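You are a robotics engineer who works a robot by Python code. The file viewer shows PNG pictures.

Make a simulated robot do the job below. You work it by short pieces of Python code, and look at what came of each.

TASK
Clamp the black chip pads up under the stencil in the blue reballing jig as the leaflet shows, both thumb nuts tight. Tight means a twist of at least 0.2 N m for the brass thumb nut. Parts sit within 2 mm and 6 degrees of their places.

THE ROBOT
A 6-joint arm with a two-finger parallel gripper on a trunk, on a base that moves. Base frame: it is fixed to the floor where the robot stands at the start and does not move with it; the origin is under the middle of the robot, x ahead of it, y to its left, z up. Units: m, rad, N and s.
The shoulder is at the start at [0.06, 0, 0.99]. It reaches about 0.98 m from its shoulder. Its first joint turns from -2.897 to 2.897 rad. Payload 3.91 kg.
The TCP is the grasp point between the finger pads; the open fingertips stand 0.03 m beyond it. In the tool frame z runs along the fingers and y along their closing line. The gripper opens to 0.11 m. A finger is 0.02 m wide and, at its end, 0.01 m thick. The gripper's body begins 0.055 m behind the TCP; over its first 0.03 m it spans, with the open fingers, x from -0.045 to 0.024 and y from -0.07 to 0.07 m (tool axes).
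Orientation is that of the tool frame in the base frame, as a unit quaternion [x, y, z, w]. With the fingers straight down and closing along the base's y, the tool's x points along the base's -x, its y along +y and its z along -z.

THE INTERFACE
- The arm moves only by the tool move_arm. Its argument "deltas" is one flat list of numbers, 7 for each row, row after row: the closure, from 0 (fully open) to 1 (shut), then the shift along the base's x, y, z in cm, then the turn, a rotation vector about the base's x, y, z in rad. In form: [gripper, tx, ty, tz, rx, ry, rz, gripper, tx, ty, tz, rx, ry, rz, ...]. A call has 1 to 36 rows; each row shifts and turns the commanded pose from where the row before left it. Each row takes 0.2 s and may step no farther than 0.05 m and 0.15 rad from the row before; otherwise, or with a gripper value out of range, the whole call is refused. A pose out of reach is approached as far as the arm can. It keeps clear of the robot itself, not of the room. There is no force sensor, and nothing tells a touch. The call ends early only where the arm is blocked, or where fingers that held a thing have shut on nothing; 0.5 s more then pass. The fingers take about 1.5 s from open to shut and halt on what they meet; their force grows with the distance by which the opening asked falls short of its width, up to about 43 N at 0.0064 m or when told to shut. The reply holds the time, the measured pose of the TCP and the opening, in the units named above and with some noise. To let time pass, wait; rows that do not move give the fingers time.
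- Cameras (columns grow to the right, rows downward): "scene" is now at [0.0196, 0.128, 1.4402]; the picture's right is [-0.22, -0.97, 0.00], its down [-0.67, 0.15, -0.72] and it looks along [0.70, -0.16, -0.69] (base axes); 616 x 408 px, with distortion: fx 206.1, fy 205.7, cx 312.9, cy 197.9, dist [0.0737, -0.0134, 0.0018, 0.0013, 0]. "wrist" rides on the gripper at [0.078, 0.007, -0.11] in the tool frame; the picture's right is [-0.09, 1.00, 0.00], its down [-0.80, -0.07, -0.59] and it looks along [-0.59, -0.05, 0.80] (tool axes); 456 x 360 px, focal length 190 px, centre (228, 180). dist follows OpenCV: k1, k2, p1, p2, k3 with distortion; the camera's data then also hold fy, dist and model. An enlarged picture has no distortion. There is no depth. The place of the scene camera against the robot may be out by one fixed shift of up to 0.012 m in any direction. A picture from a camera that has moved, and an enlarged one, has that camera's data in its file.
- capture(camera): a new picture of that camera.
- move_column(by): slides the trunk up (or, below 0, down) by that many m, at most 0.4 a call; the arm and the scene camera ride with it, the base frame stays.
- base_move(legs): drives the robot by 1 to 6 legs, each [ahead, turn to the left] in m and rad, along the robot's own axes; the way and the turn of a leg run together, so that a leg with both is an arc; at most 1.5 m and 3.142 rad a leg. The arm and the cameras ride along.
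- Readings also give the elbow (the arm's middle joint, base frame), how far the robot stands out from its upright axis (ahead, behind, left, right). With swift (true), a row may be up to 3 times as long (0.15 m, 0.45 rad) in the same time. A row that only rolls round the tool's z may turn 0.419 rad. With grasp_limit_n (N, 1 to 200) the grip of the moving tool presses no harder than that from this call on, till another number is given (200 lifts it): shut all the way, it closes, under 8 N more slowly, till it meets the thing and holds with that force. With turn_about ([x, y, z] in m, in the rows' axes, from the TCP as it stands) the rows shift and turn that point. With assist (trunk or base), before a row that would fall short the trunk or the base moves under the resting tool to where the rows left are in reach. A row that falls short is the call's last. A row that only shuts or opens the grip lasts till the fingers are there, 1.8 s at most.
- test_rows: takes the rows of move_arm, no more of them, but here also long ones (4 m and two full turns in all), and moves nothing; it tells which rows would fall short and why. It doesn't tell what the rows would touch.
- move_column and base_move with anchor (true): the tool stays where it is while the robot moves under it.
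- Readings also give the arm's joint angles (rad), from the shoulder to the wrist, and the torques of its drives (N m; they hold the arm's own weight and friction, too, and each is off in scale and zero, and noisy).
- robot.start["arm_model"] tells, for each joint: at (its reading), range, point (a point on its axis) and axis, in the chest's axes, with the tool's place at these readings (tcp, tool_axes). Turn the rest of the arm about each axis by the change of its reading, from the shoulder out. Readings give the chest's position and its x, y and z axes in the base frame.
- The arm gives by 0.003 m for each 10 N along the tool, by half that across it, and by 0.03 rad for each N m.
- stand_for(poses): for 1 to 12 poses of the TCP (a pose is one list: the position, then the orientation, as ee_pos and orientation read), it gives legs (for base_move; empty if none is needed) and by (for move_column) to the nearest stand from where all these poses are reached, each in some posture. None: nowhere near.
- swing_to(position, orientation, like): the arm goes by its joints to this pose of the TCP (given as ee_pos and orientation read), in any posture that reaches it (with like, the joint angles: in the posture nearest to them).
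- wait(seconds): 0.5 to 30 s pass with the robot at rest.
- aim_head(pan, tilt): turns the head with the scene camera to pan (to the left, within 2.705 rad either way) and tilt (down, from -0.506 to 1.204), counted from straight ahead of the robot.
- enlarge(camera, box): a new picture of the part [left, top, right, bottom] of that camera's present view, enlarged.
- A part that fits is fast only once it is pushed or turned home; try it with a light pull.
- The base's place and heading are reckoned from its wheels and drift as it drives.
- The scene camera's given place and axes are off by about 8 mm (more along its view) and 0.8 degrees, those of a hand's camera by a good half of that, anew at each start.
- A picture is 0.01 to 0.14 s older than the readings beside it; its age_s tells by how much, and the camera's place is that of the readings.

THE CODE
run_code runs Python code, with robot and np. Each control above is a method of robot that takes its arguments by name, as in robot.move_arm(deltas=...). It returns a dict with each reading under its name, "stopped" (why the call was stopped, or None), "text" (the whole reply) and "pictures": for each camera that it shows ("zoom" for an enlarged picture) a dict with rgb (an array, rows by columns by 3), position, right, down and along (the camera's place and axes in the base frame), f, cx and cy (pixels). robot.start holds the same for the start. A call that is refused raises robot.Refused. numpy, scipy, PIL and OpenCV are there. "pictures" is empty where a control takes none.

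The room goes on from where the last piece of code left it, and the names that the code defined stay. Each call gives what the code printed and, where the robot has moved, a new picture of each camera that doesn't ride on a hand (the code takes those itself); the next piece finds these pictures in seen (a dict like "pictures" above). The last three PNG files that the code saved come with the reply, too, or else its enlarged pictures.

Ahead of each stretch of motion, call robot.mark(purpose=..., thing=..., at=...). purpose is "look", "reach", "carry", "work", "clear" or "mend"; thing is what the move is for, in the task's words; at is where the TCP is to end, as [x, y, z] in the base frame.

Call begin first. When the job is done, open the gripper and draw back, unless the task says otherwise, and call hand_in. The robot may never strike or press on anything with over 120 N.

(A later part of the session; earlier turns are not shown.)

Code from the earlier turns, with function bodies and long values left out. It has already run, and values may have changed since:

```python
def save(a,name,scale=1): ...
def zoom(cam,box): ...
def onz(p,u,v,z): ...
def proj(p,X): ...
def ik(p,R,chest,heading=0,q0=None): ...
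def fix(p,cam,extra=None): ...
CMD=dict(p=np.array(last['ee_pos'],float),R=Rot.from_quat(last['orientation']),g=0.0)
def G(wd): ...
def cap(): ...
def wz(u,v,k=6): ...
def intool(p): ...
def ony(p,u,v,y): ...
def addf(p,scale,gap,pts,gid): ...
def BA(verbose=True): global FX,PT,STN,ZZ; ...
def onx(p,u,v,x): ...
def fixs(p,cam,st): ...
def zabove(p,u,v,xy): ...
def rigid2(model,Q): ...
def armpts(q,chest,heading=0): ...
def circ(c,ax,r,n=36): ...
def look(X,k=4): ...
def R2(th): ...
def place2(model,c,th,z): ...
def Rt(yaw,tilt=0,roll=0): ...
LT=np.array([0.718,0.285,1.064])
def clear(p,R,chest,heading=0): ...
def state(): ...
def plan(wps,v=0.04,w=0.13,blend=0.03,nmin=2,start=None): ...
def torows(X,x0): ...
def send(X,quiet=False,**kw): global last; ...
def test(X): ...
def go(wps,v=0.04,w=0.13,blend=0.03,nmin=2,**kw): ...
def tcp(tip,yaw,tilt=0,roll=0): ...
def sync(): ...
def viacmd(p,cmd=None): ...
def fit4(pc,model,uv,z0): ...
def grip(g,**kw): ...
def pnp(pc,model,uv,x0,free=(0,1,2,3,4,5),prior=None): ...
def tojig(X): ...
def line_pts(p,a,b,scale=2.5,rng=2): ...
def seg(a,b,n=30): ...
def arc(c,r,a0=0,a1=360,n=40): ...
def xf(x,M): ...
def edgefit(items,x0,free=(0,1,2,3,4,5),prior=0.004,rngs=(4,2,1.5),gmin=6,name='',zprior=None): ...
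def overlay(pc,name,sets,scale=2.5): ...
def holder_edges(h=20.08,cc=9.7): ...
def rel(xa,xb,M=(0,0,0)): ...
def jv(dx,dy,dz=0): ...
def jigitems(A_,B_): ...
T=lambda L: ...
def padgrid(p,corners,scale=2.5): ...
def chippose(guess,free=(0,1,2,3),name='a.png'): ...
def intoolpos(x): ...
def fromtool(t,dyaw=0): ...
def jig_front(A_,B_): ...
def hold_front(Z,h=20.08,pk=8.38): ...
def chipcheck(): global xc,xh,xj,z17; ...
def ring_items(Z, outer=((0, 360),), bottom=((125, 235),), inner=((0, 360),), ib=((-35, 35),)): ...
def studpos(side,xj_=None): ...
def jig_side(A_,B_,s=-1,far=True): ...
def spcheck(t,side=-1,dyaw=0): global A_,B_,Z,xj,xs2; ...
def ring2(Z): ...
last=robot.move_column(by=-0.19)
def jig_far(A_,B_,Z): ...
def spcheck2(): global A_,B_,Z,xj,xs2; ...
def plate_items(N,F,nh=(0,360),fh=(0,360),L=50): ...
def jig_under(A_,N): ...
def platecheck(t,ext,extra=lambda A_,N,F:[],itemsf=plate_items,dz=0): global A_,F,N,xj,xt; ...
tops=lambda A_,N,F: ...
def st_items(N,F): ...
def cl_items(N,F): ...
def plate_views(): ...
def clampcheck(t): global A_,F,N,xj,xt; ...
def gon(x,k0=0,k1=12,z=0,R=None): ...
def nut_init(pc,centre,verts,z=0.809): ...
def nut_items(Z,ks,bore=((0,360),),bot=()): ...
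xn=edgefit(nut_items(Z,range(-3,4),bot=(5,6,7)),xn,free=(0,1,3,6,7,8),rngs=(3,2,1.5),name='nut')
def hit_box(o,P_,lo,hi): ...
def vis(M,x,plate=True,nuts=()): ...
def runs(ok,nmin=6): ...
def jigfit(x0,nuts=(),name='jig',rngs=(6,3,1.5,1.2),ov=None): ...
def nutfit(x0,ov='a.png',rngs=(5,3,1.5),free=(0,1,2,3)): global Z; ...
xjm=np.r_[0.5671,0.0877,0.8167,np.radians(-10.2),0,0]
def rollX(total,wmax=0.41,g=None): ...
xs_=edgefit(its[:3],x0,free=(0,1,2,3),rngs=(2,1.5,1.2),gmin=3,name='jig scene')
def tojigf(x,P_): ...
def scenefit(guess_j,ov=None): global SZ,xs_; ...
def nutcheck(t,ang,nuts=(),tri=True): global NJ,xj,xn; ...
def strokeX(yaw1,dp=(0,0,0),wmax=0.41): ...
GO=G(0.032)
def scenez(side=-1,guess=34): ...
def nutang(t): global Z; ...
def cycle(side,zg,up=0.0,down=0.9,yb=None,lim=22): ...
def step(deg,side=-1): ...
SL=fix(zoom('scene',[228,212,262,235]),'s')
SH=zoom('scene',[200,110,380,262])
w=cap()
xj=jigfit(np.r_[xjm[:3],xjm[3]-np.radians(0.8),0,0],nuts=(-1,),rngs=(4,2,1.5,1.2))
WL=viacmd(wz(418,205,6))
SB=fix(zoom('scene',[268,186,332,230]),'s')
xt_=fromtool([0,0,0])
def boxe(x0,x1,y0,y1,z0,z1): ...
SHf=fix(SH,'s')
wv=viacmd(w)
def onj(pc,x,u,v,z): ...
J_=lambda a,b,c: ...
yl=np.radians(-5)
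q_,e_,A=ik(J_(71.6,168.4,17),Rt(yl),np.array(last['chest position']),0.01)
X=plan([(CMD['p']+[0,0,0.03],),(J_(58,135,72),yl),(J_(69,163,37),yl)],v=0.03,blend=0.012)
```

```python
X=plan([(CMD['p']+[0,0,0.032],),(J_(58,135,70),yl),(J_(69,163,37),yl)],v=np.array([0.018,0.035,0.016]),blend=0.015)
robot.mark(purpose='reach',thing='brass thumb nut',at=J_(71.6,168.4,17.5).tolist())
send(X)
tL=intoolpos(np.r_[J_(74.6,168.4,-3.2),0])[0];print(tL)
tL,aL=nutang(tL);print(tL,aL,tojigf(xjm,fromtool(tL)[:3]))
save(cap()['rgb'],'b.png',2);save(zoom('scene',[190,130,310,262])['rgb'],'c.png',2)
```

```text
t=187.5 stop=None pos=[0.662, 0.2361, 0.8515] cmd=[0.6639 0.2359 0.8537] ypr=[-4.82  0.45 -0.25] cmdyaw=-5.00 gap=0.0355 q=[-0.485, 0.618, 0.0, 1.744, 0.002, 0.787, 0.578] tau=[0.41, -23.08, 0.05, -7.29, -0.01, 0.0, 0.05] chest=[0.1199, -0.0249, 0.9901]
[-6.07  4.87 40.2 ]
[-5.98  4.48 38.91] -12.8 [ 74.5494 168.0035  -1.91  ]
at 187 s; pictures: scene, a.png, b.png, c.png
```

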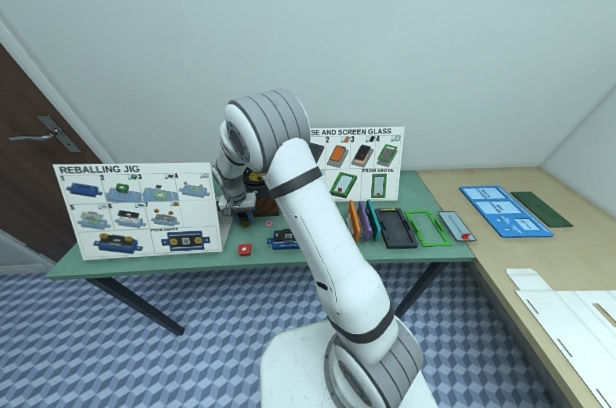

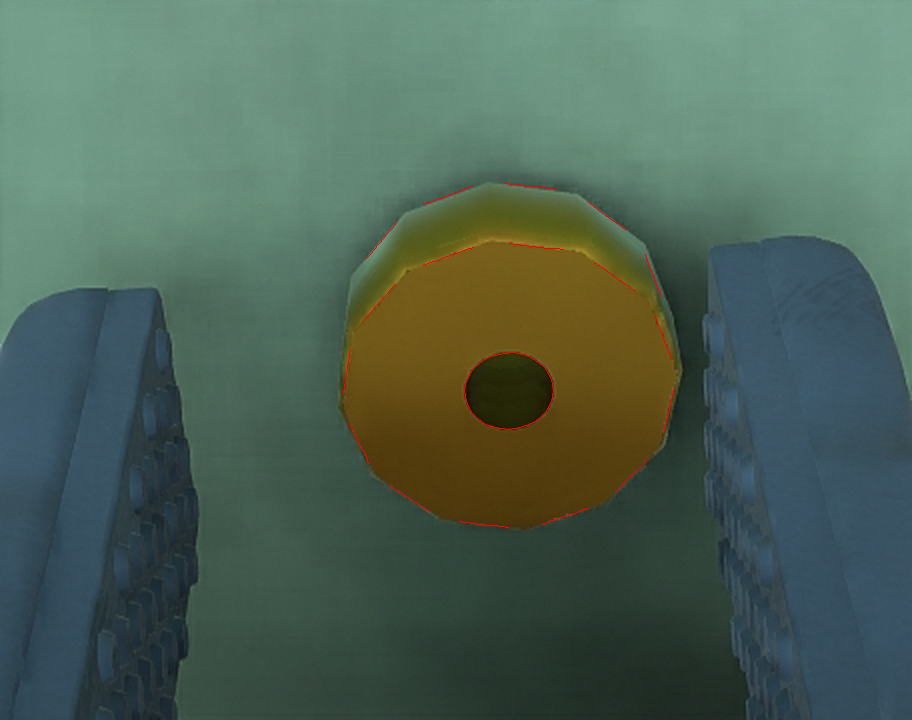

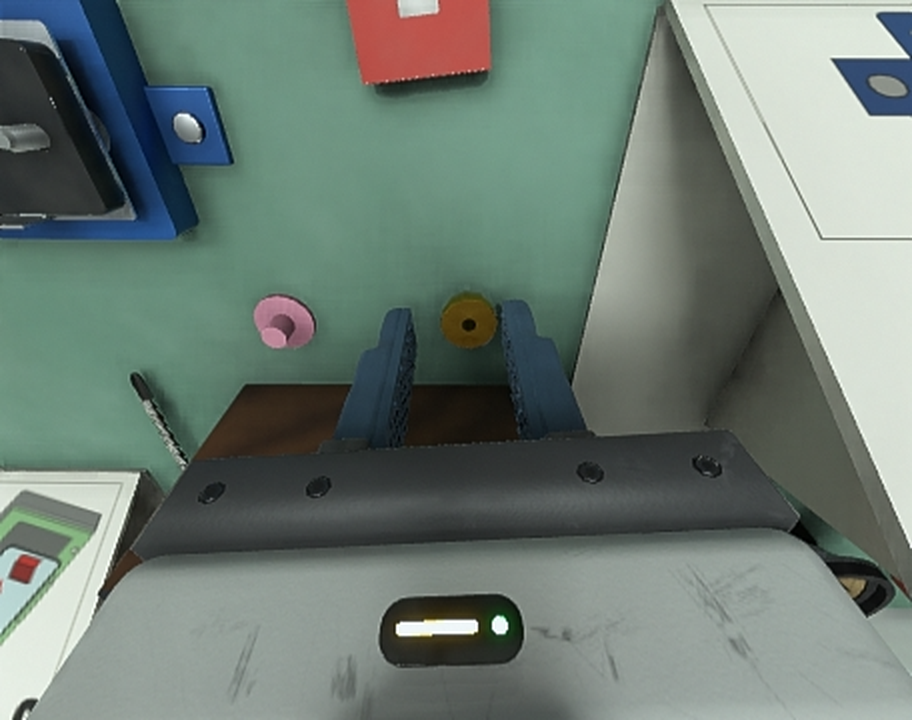

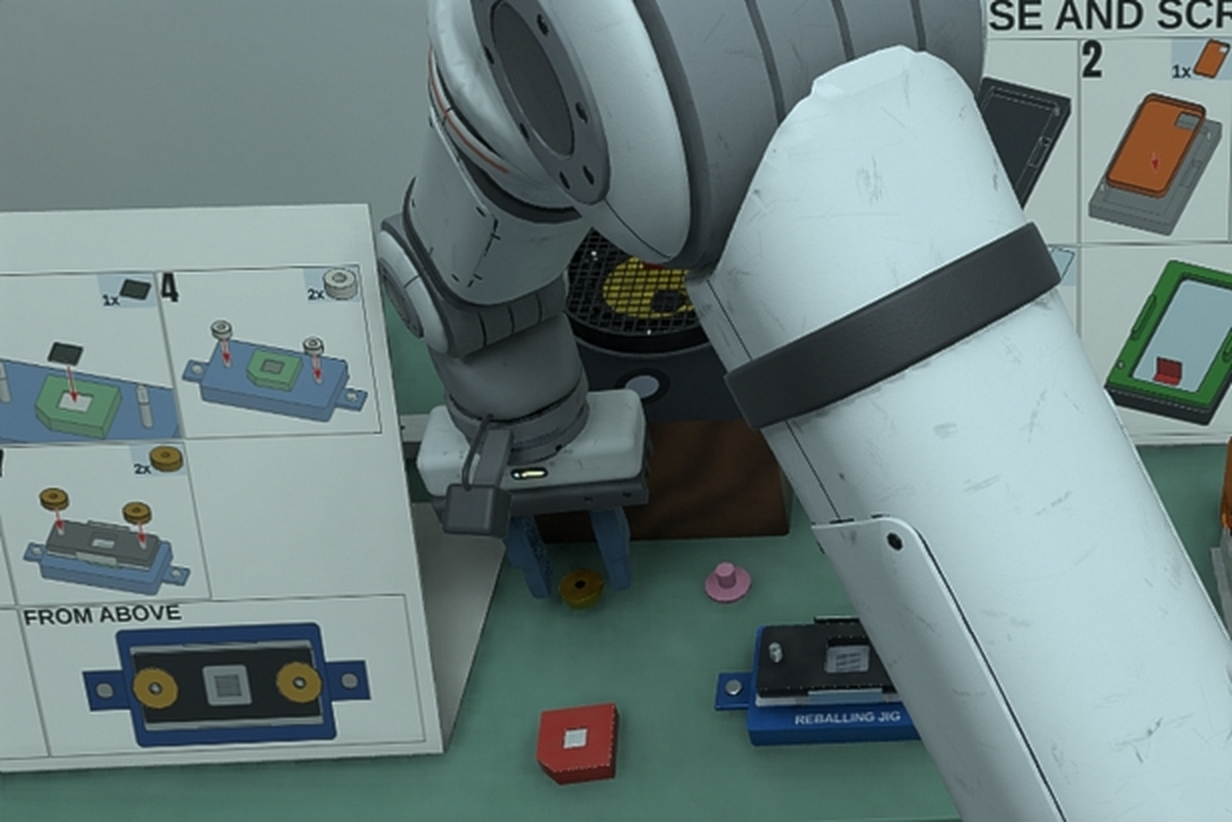

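```python
wv=viacmd(cap());zt_=fromtool(tL)[2]-0.0131
print('speaker',[tojigf(xjm,onz(wv,u/2,v/2,zt_)).round(1) for u,v in [(250,384),(460,384),(560,384)]],'leaf',[tojigf(xjm,onz(wv,u/2,v/2,zt_)).round(1) for u,v in [(574,370),(660,8)]])
pg=fromtool([tL[0]+3,tL[1],tL[2]-19.7])[:3];print(tojigf(xjm,pg))
assert tojigf(xjm,onz(wv,230,192,zt_))[0]-tojigf(xjm,pg)[0]>48.5
go([(pg+[0,0,0.012],),(pg,)],v=0.006,blend=0.004)
print(nutang([-3,0,19.7]))
save(zoom('scene',[205,170,275,235])['rgb'],'c.png',2)
```

```text
speaker [array([120.4,  50.5, -15. ]), array([119.7, 164.8, -15. ]), array([119.4, 219.3, -15. ])] leaf [array([109.7, 225.1, -15. ]), array([-32. , 224.6, -15. ])]
[ 71.5617 167.7316  17.79  ]
Traceback (most recent call last):
  File "code110", line 4, in <module>
    assert tojigf(xjm,onz(wv,230,192,zt_))[0]-tojigf(xjm,pg)[0]>48.5
           ^^^^^^^^^^^^^^^^^^^^^^^^^^^^^^^^^^^^^^^^^^^^^^^^^^^^^^^^^
AssertionError
at 187 s; pictures: none, as the robot has not moved
```

```python
pg=fromtool([tL[0]+4.3,tL[1],tL[2]-19.7])[:3];print(tojigf(xjm,pg))
go([(pg+[0,0,0.012],np.radians(-6)),(pg,)],v=0.006,blend=0.004)
print(nutang([-4.3,0,19.7]))
save(zoom('scene',[205,170,275,235])['rgb'],'c.png',2)
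```

```text
[ 70.2671 167.6138  17.79  ]
t=189.0 stop=None pos=[0.6653, 0.2405, 0.8318] cmd=[0.6659 0.2402 0.8345] ypr=[-5.85  0.45 -0.25] cmdyaw=-6.00 gap=0.0355 q=[-0.489, 0.658, 0.0, 1.735, 0.002, 0.754, 0.599] tau=[0.46, -23.41, 0.08, -7.33, -0.06, 0.04, 0.04] chest=[0.1198, -0.0249, 0.9901]
(array([-3.78,  0.12, 19.89]), -12.16)
at 189 s; pictures: scene, a.png, c.png
```

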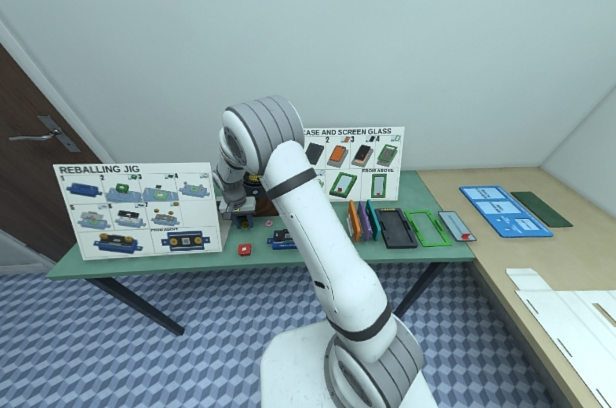

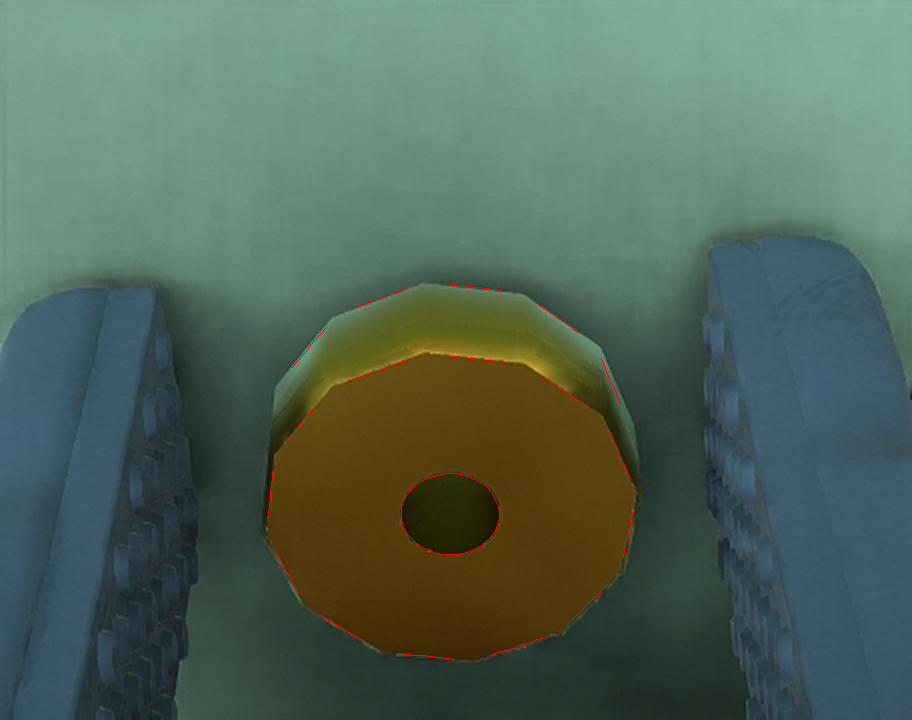

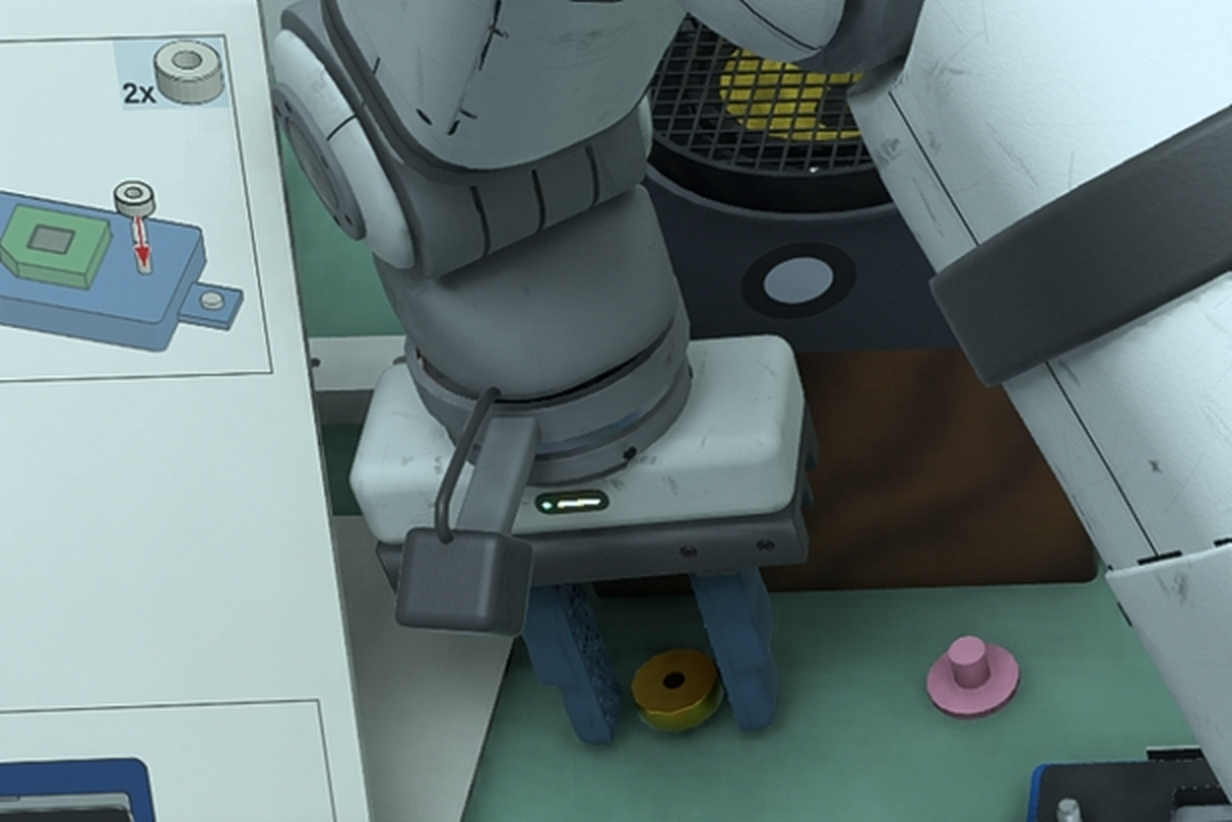

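```python
grip(1.0,grasp_limit_n=25)
tL,aL=nutang([-3.8,0,19.9]);print(tL,aL)
```

```text
t=189.9 stop=None pos=[0.6647, 0.2398, 0.8333] cmd=[0.6659 0.2402 0.8345] ypr=[-5.85  0.45 -0.25] cmdyaw=-6.00 gap=0.0244 q=[-0.49, 0.656, 0.0, 1.737, 0.002, 0.756, 0.6] tau=[0.3, -22.2, 0.16, -7.55, -0.08, -0.01, 0.05] chest=[0.1213, -0.0242, 0.9898]
[-4.7   0.01 20.64] -11.88
at 190 s; pictures: scene, a.png
```

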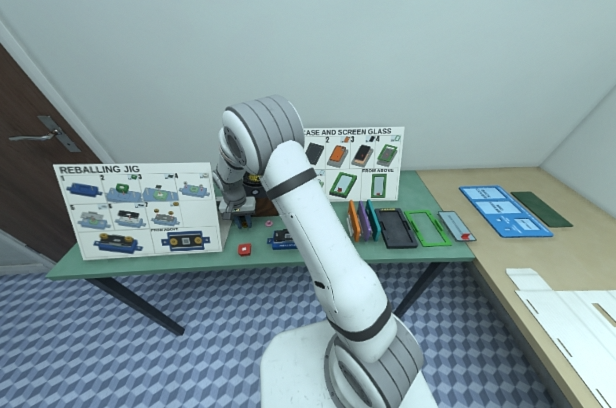

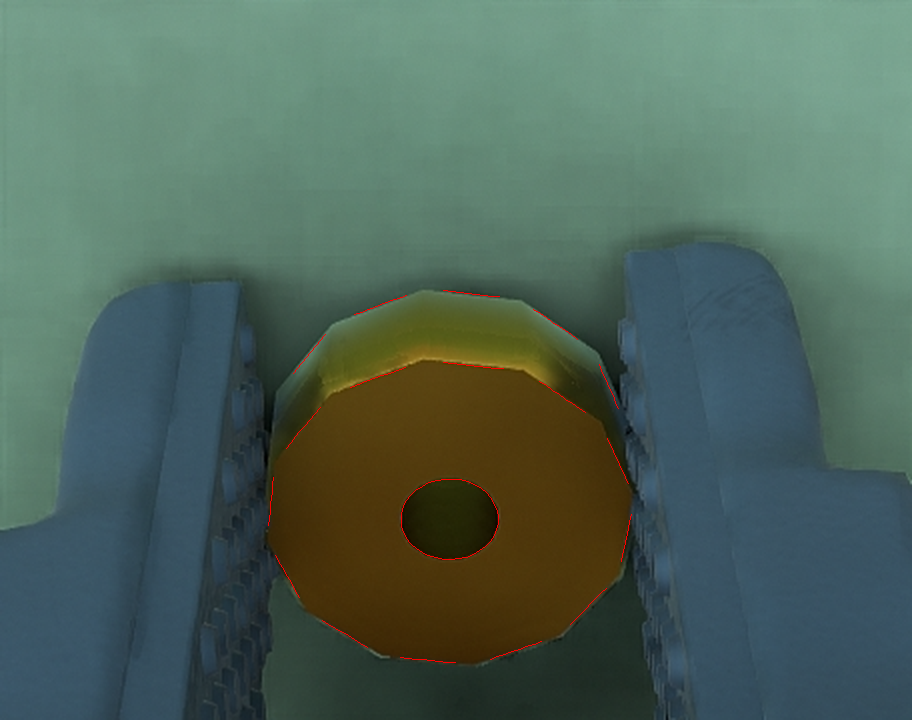

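```python
tL=np.array([-4.45,0.0,20.2])
y1=np.radians(55)
SLc=studpos(1,np.r_[0.5673,0.0876,0.8167,np.radians(-10.2),0,0]);print(SLc)
pL=np.r_[SLc[:2]-Rt(y1).apply(tL/1000)[:2],0.8167+0.0412+0.0202+0.005]
X=plan([(J_(60,142,42),CMD['yaw']),(J_(35,100,78),np.radians(15)),(pL+[0,0,0.013],y1),(pL,)],v=np.array([0.016,0.025,0.025,0.01]),blend=0.015)
print(test(X));print(np.array([np.r_[tojigf(xjm,x[:3]),np.degrees(x[3])] for x in X]).round(0))
robot.mark(purpose='carry',thing='brass thumb nut',at=(pL-[0,0,0.012]).tolist())
send(X)
tL2,aL=nutang(tL);print(tL2,aL)
nutcheck(tL2,aL,nuts=(-1,1),tri=False)
save(zoom('scene',[256,212,312,253])['rgb'],'c.png',2)
```

```text
[0.5744 0.127  0.8447]
every row is in reach
[[ 69. 164.  21.  -6.]
 [ 66. 157.  28.  -6.]
 [ 61. 145.  39.  -6.]
 [ 54. 132.  50.  -1.]
 [ 46. 118.  63.   6.]
 [ 37. 103.  74.  13.]
 [ 30.  91.  78.  21.]
 [ 23.  79.  78.  28.]
 [ 16.  67.  79.  35.]
 [ 10.  56.  79.  43.]
 [  3.  44.  79.  50.]
 [ -1.  36.  76.  55.]
 [ -2.  36.  70.  55.]
 [ -2.  36.  66.  55.]]
t=193.1 stop=None pos=[0.5699, 0.1236, 0.8819] cmd=[0.5718 0.1233 0.8831] ypr=[54.87  0.16 -0.3 ] cmdyaw=55.00 gap=0.0244 q=[-0.354, 0.321, 0.0, 2.166, -0.007, 0.653, -0.586] tau=[0.14, -15.72, 0.08, -7.25, -0.07, 0.05, 0.11] chest=[0.1213, -0.0242, 0.9898]
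[-4.45  0.01 20.26] -12.36
jig [0.51875, -0.19078, 0.81635] [-10.01   0.    -0.  ] [] res []

nut in tool (array([-4.47,  0.01, 20.28]), -12.37) TOP in jig [ -0.45 322.6   46.46] axis in jig [ -2.33 318.54  46.75]
at 193 s; pictures: scene, b.png, a.png, c.png
```

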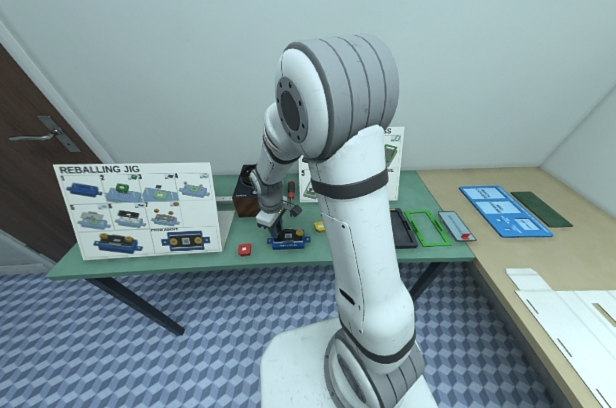

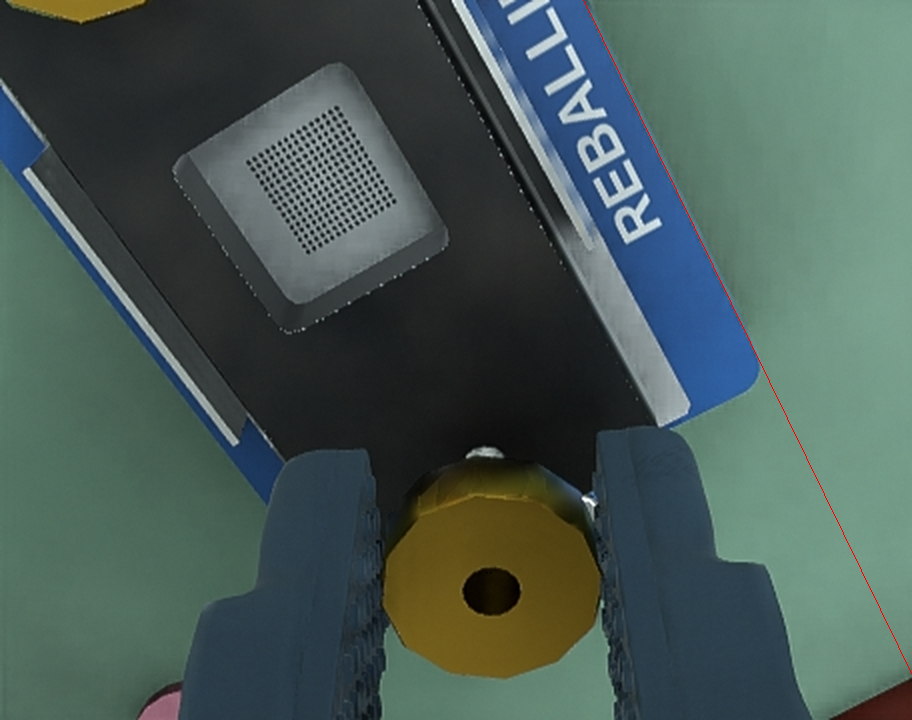

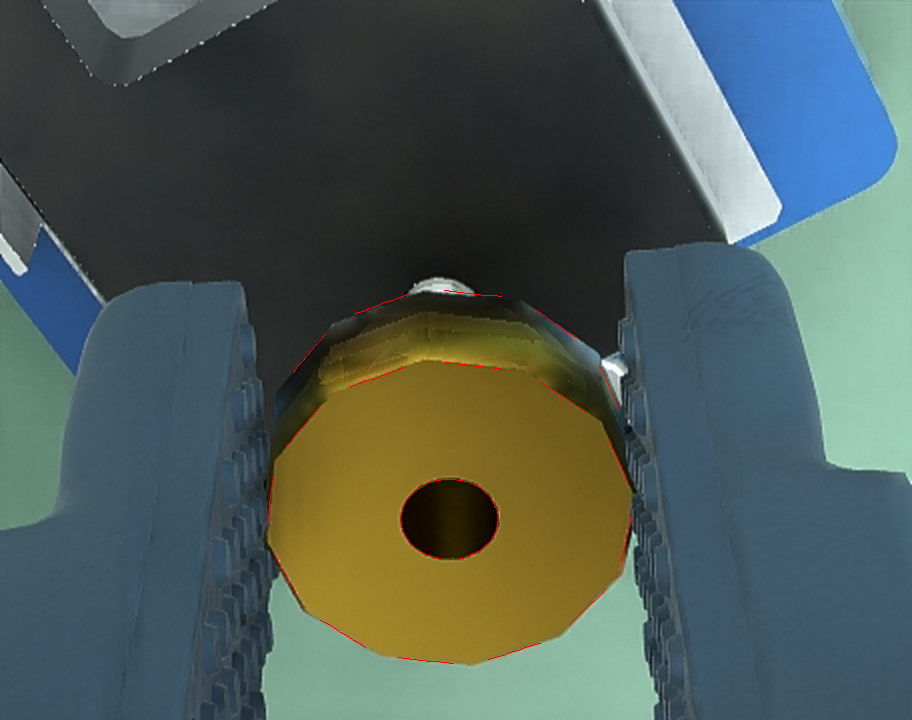

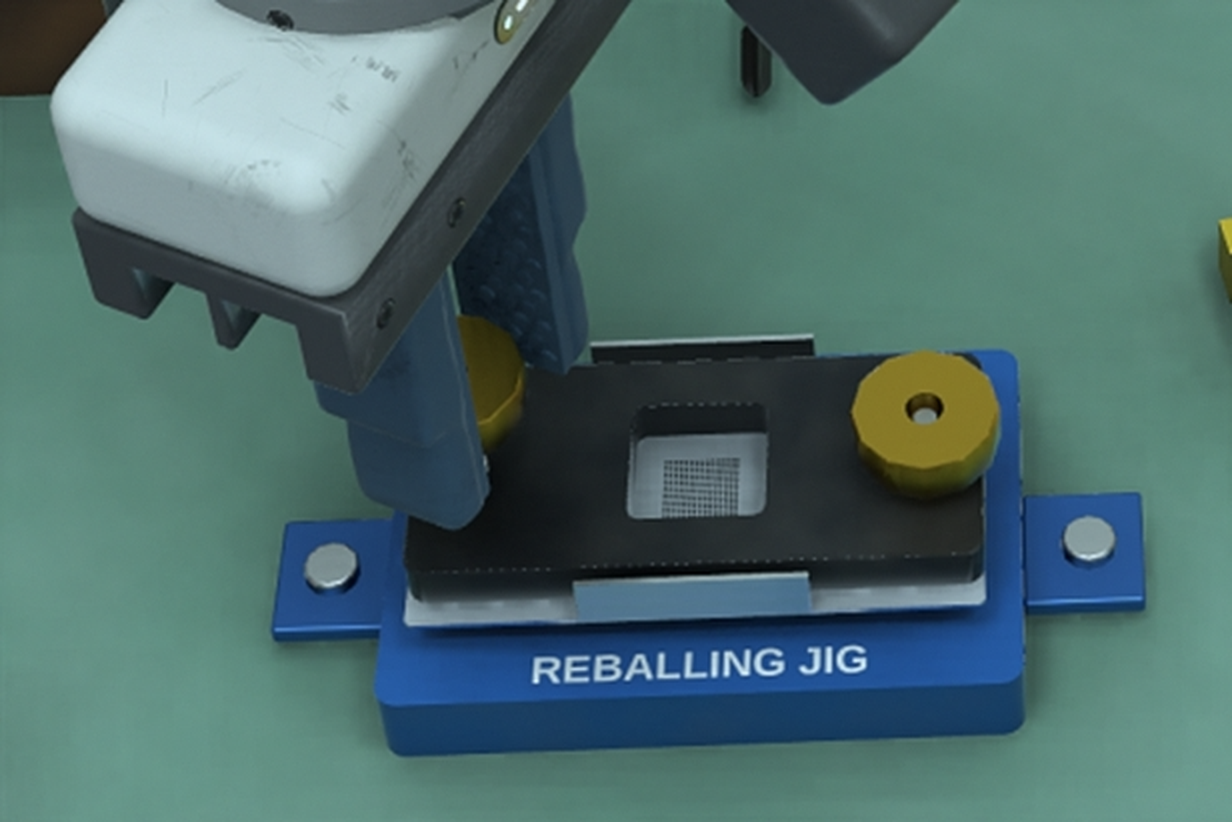

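```python
def jigfitL(x0,ov=True):
    wv=viacmd(cap());N=viacmd(wz(*proj(wv,xf(x0,np.array([[0,0.035,0.004]])))[0],4.5));F=viacmd(wz(*proj(wv,xf(x0,np.array([[0,-0.036,0.01]])))[0],3.6))
    it=[(N,seg((-36,15,0),(-36,49,0))),(N,seg((36,15,0),(36,36,0))),(N,seg((-31,56,0),(-22,56,0),14)),(F,seg((-36,-49,0),(-36,0,0))),(F,seg((36,-49,0),(36,-5,0))),(F,seg((-30,-56,0),(-20,-56,0),12)),(F,arc((0,-40,30.9),3.3,n=24))]
    x=edgefit(it,x0,rngs=(4,2.5,1.5,1.2),prior=0.004,name='jig')
    if ov: overlay(N,'b.png',[(x,[m for _,m in it]+[arc((0,40,17.5),3)])],scale=2);overlay(F,'c.png',[(x,[m for _,m in it])],scale=2)
    return x
xj=jigfitL(xjm);print(tojigf(xj,xn[:3]))
```

```text
jig [0.56791, 0.08748, 0.81631] [-9.96  0.04  0.05] [] res [(30, -0.05, 0.09), (30, 0.0, 0.07), (14, 0.02, 0.09), (30, 0.05, 0.14), (26, -0.0, 0.06), (6, 0.07, 0.02), (24, 0.02, 0.15)]
[-0.4769 40.0742 46.4685]
at 193 s; pictures: b.png, c.png
```

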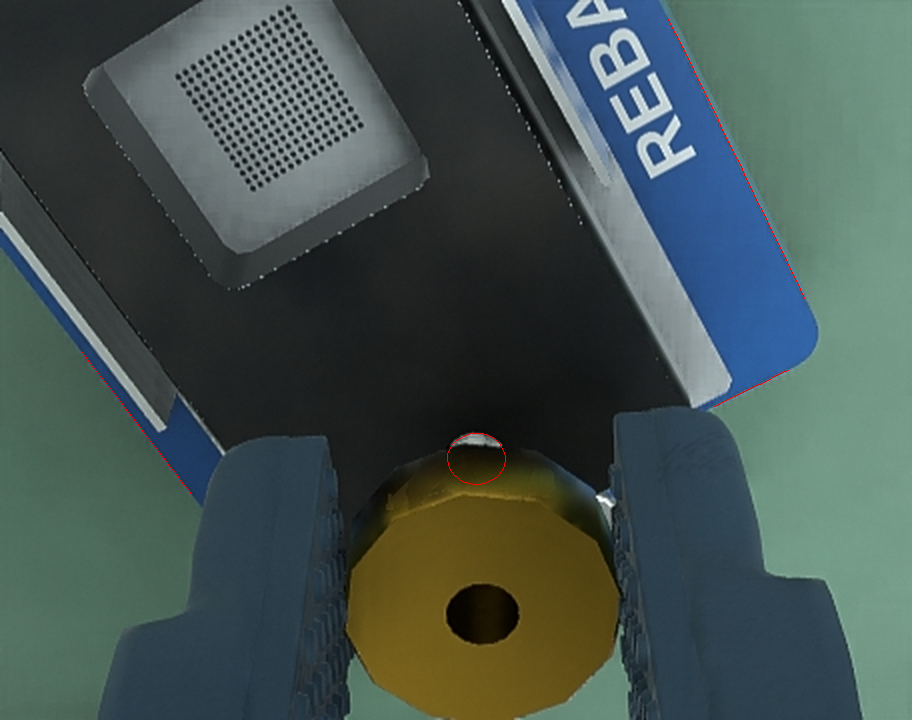

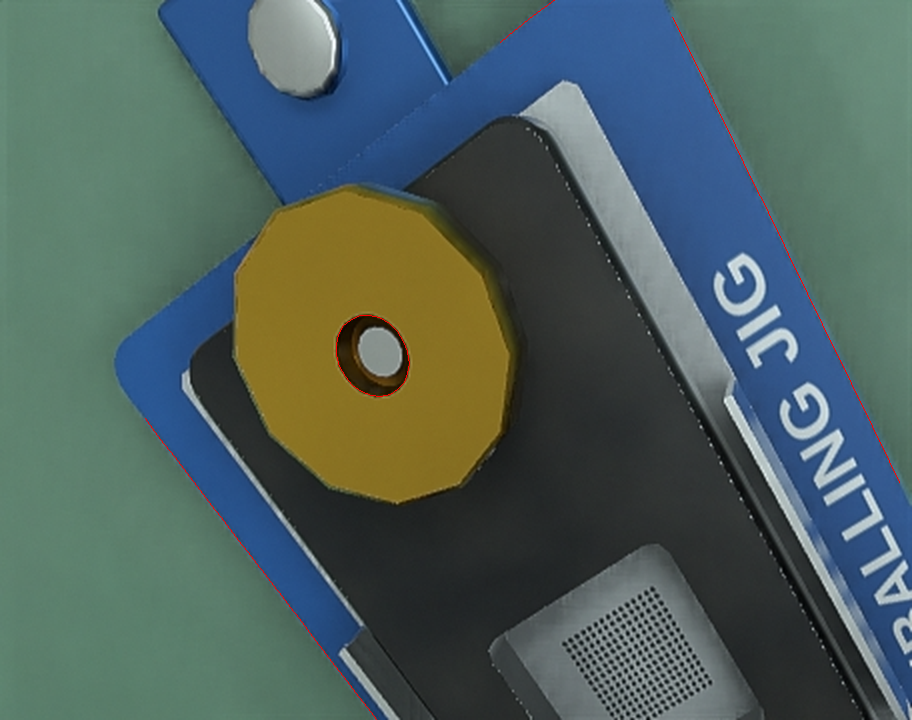

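```python
p=CMD['p']+jv(0.4,-0.05,0)
go([(p-[0,0,0.003],),(p-[0,0,0.008],)],v=0.003,blend=0.002)
tL2,aL=nutang(tL);xj=jigfitL(xjm);NJ=tojigf(xj,fromtool(tL2)[:3]);print(tL2,aL,NJ)
if NJ[2]<39.4:
    go([(CMD['p']+jv(-0.6*NJ[0],-0.6*(NJ[1]-40),34.0-NJ[2]),)],v=0.002)
    tL2,aL=nutang(tL);xj=jigfitL(xjm);NJ=tojigf(xj,fromtool(tL2)[:3]);print(tL2,aL,NJ)
print(last["joints allow a turn about the tool's z of"])
```

```text
t=194.3 stop=None pos=[0.571, 0.1234, 0.8739] cmd=[0.5722 0.1232 0.8751] ypr=[54.87  0.16 -0.3 ] cmdyaw=55.00 gap=0.0244 q=[-0.354, 0.337, 0.0, 2.171, -0.007, 0.634, -0.586] tau=[-0.2, -16.28, 0.22, -6.61, -0.13, 0.01, 0.11] chest=[0.1213, -0.0242, 0.9898]
jig [0.56791, 0.08778, 0.81606] [-9.9   0.02  0.08] [] res [(29, -0.04, 0.13), (30, 0.02, 0.06), (13, 0.0, 0.08), (26, 0.0, 0.13), (26, 0.0, 0.07), (3, 0.07, 0.04), (24, -0.02, 0.15)]
[-4.56 -0.   20.42] -11.98 [ 0.0732 39.8243 38.5649]
t=195.4 stop=None pos=[0.5718, 0.1234, 0.8713] cmd=[0.5722 0.1233 0.8705] ypr=[54.87  0.11 -0.2 ] cmdyaw=55.00 gap=0.024 q=[-0.354, 0.344, 0.0, 2.173, -0.007, 0.625, -0.588] tau=[0.18, -15.31, -0.06, -6.19, 0.0, -0.06, 0.06] chest=[0.121, -0.0243, 0.9899]
jig [0.56793, 0.08776, 0.81444] [-9.96  0.03  0.02] [] res [(28, -0.03, 0.13), (30, 0.02, 0.08), (13, -0.02, 0.17), (25, 0.01, 0.12), (26, 0.02, 0.06), (2, 0.06, 0.02), (24, -0.04, 0.17)]
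[-4.37  0.01 20.83] -14.56 [-0.1294 39.7347 35.2486]
[3.491, -2.443]
at 195 s; pictures: scene, a.png, b.png, c.png
```

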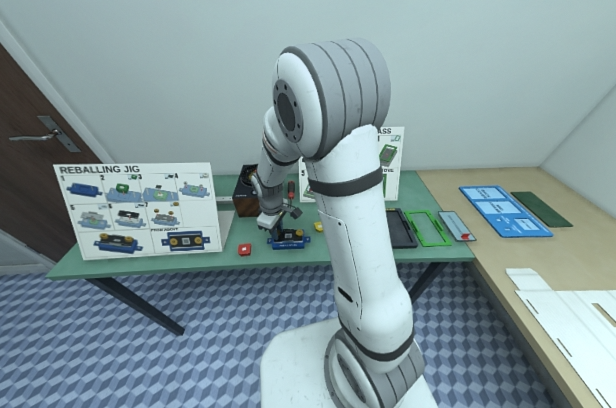

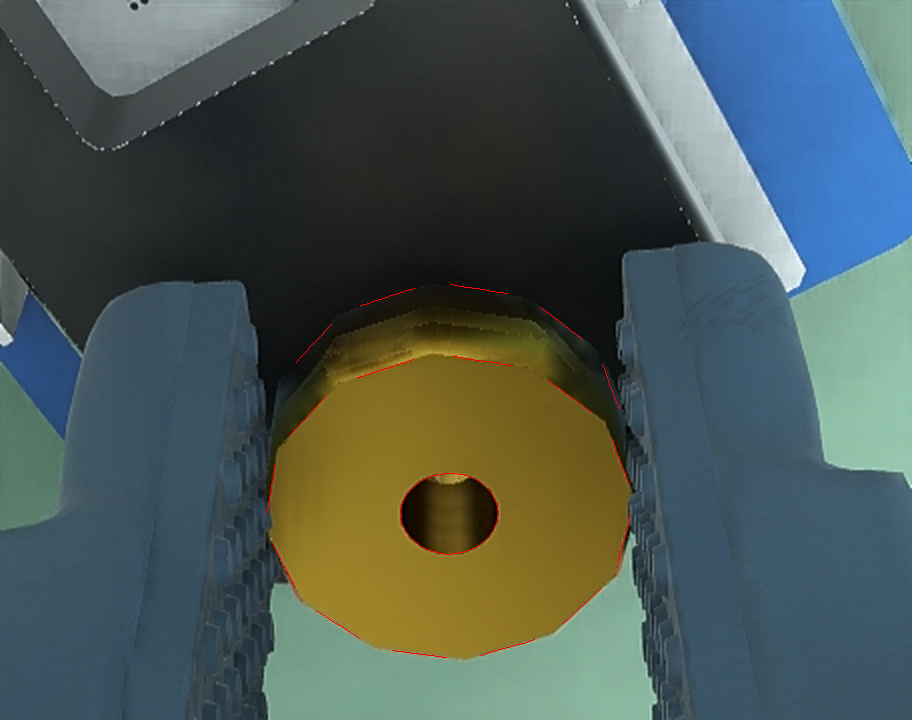

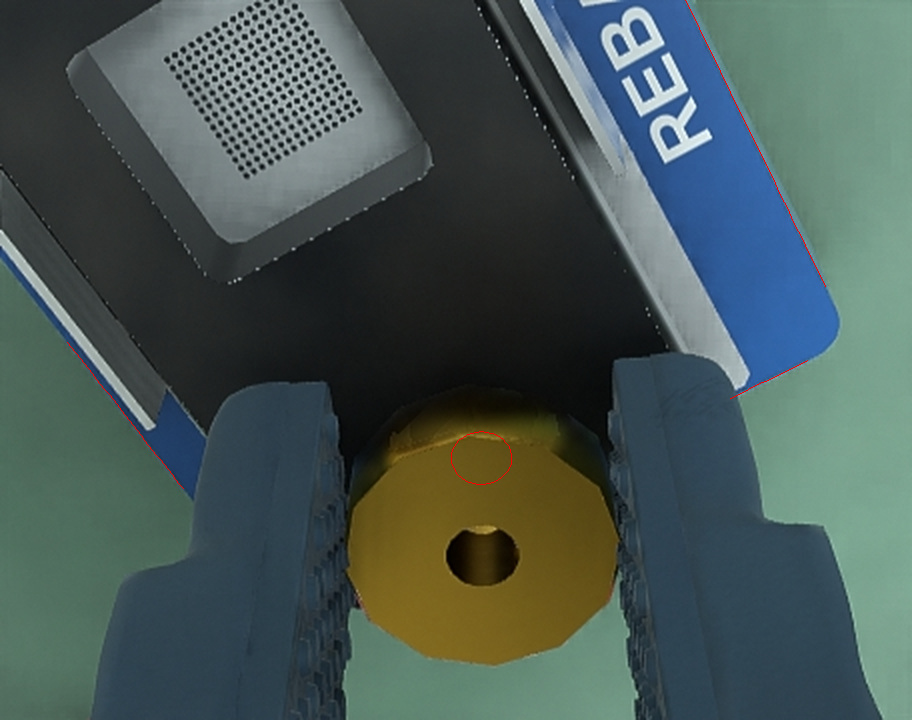

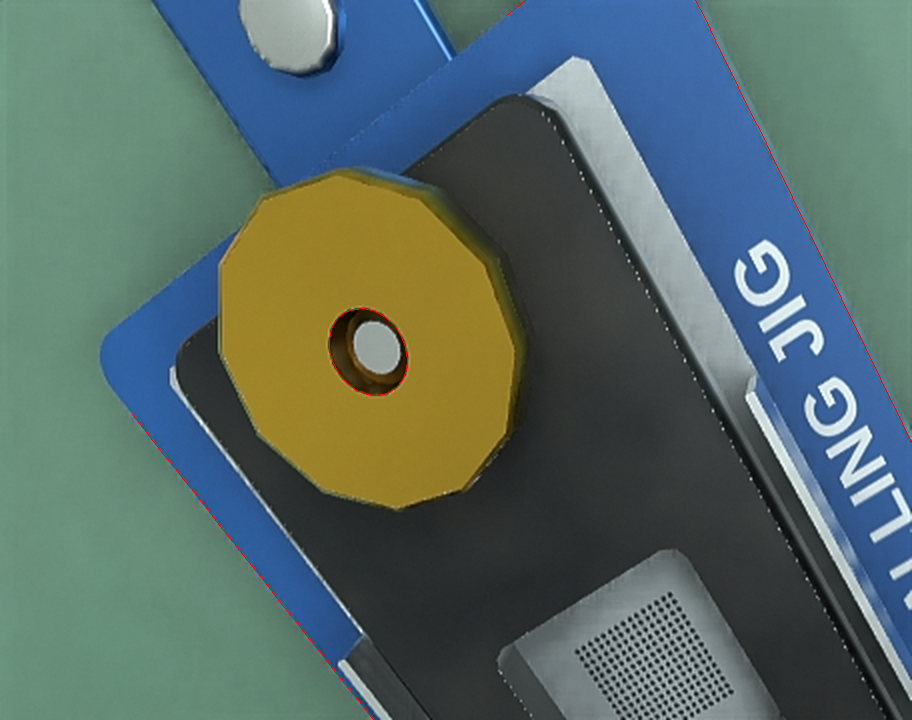

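```python
tL=np.array([-4.4,0,20.5]);cL=(CMD['p']+Rt(CMD['yaw']).apply(tL/1000));print(cL)
YA,YB=np.radians(193),np.radians(-143)
tot=YB-CMD['yaw'];n=int(np.ceil(abs(tot)/0.147))+1;W=np.ones(n);W[0]=W[-1]=0.5;X=[]
for a in np.cumsum(W)/W.sum():
    x=state();x[3]+=a*tot;x[:3]=cL-Rt(x[3]).apply(tL/1000);X.append(x)
print(len(X),test(X))
robot.mark(purpose='work',thing='brass thumb nut',at=[cL[0],cL[1],0.868])
send(X);print(last["joints allow a turn about the tool's z of"])
print(nutang(tL),scenez(1,34.5))
```

```text
[0.5747 0.1269 0.85  ]
25 every row is in reach
t=200.8 stop=None pos=[0.5773, 0.1297, 0.8706] cmd=[0.5782 0.1296 0.8705] ypr=[-142.91    0.04   -0.11] cmdyaw=-143.00 gap=0.0239 q=[-0.36, 0.36, 0.0, 2.149, 0.003, 0.634, 2.861] tau=[0.1, -14.77, -0.01, -6.09, 0.16, -0.01, 0.09] chest=[0.1212, -0.0243, 0.9898]
[0.175, -5.76]
(array([-4.7 ,  0.01, 20.68]), 8.48) [-0.   40.02 34.38]
at 201 s; pictures: scene, a.png, c.png
```

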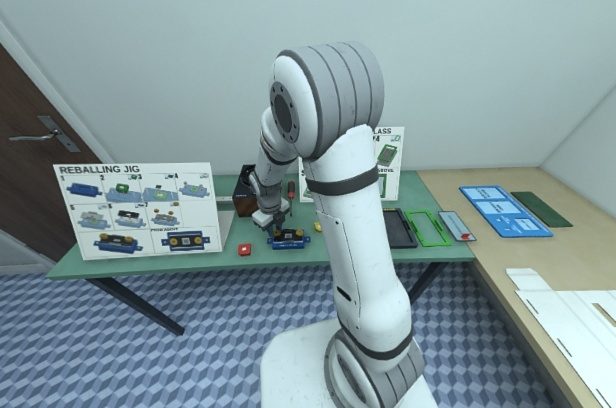

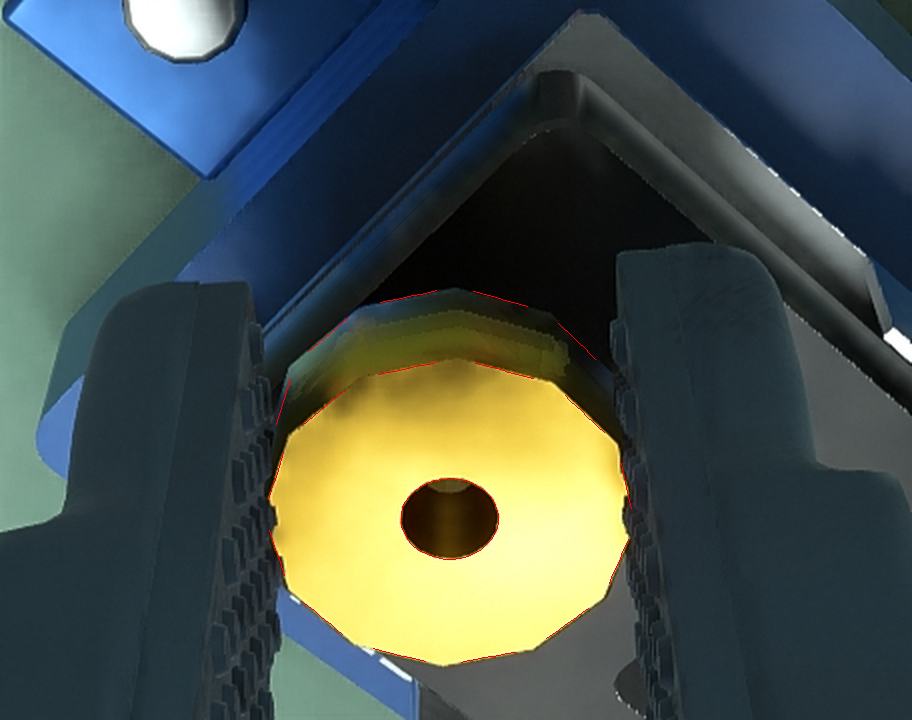

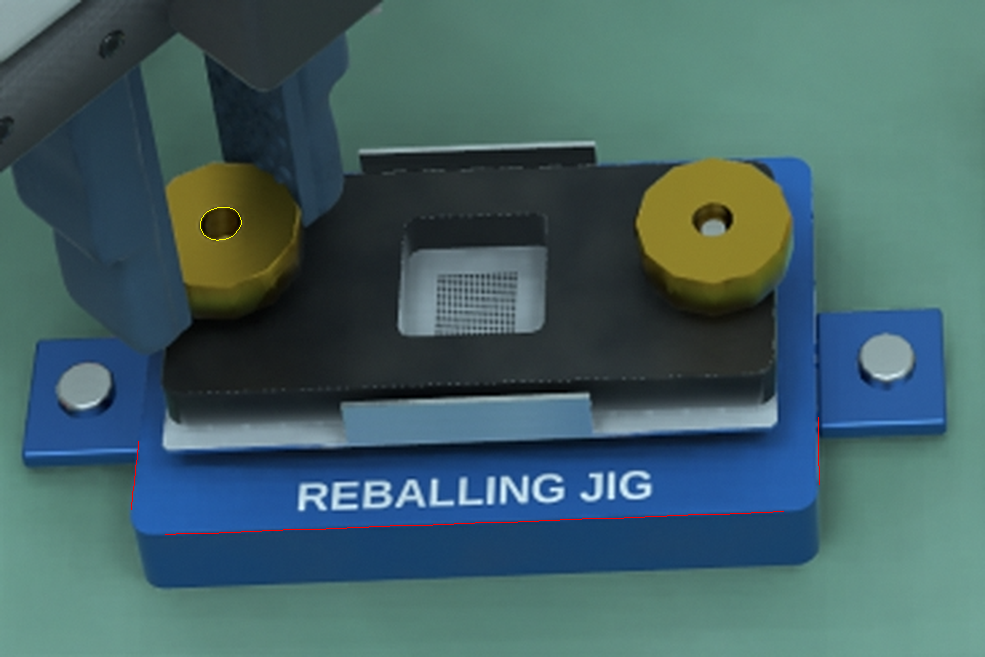

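```python
def cycle(side,zg,dp,down=0.9,lim=22):
    grip(GO,quiet=True)
    send(strokeX(YA,dp),quiet=True);t0=last['joint torques'][6];assert not last['stopped']
    a0=nutang([0,0,(CMD['p'][2]-0.8163)*1000-zg]);assert np.hypot(*a0[0][:2])<1.5,a0
    grip(1.0,grasp_limit_n=lim,quiet=True);g0=last['finger_gap']
    a1=nutang([0,0,(CMD['p'][2]-0.8163)*1000-zg])
    corr=Rt(CMD['yaw']).apply(np.r_[a0[0][:2],0]/1000)*0.4
    send(strokeX(YB,corr+jv(0,0,-down)))
    a2=nutang([0,0,(CMD['p'][2]-0.8163)*1000-zg+down]);z=scenez(side,zg-0.93)
    print('open',a0,'tau7',t0,'| shut',a1,g0,'| end',a2,'top',z);return z[2]
zt=34.38
for i in range(3):
    z_=cycle(1,zt,(np.r_[0.5747,0.1269,0.8705]-CMD['p']) if i==0 else jv(0,0,0.3))
    ok=(zt-z_>0.7) and last['joint torques'][6]<0.2 and not last['stopped'];zt=z_
    if not ok:break
```

```text
t=210.1 stop=None pos=[0.5733, 0.127, 0.8691] cmd=[0.5746 0.1267 0.8696] ypr=[-143.06    0.11   -0.33] cmdyaw=-143.00 gap=0.0252 q=[-0.356, 0.356, 0.0, 2.162, 0.007, 0.623, 2.857] tau=[0.24, -15.98, -0.02, -6.67, -0.05, 0.03, 0.11] chest=[0.1212, -0.0242, 0.9898]
open (array([-0.31,  0.36, 19.62]), 2.31) tau7 0.07 | shut (array([-0.71,  0.03, 19.53]), 1.72) 0.0254 | end (array([-0.68,  0.01, 19.49]), 1.93) top [-0.01 40.02 33.49]
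t=219.7 stop=None pos=[0.5737, 0.1266, 0.8679] cmd=[0.5747 0.1266 0.869 ] ypr=[-143.17    0.14   -0.07] cmdyaw=-143.00 gap=0.0232 q=[-0.356, 0.356, 0.0, 2.164, 0.003, 0.621, 2.861] tau=[0.13, -16.13, 0.13, -6.86, -0.06, -0.04, 0.09] chest=[0.1212, -0.0242, 0.9898]
open (array([ 0.05,  0.35, 19.44]), -4.48) tau7 0.09 | shut (array([-0.15,  0.02, 19.76]), -7.44) 0.0232 | end (array([-0.08,  0.02, 19.65]), -7.35) top [-0.   40.   32.49]
t=230.1 stop=None pos=[0.5729, 0.1273, 0.8659] cmd=[0.5747 0.1265 0.8684] ypr=[-142.66    0.07   -0.22] cmdyaw=-143.00 gap=0.0251 q=[-0.354, 0.358, 0.0, 2.164, 0.009, 0.62, 2.848] tau=[0.05, -20.89, 0.01, -9.45, -0.22, -0.13, 0.09] chest=[0.1216, -0.0241, 0.9897]
open (array([ 0.15,  0.31, 19.91]), -14.18) tau7 0.12 | shut (array([-0.12,  0.03, 19.58]), -13.75) 0.0251 | end (array([-0.13,  0.02, 19.57]), -13.63) top [ 0.   39.99 31.56]
at 230 s; pictures: scene, a.png, c.png
```

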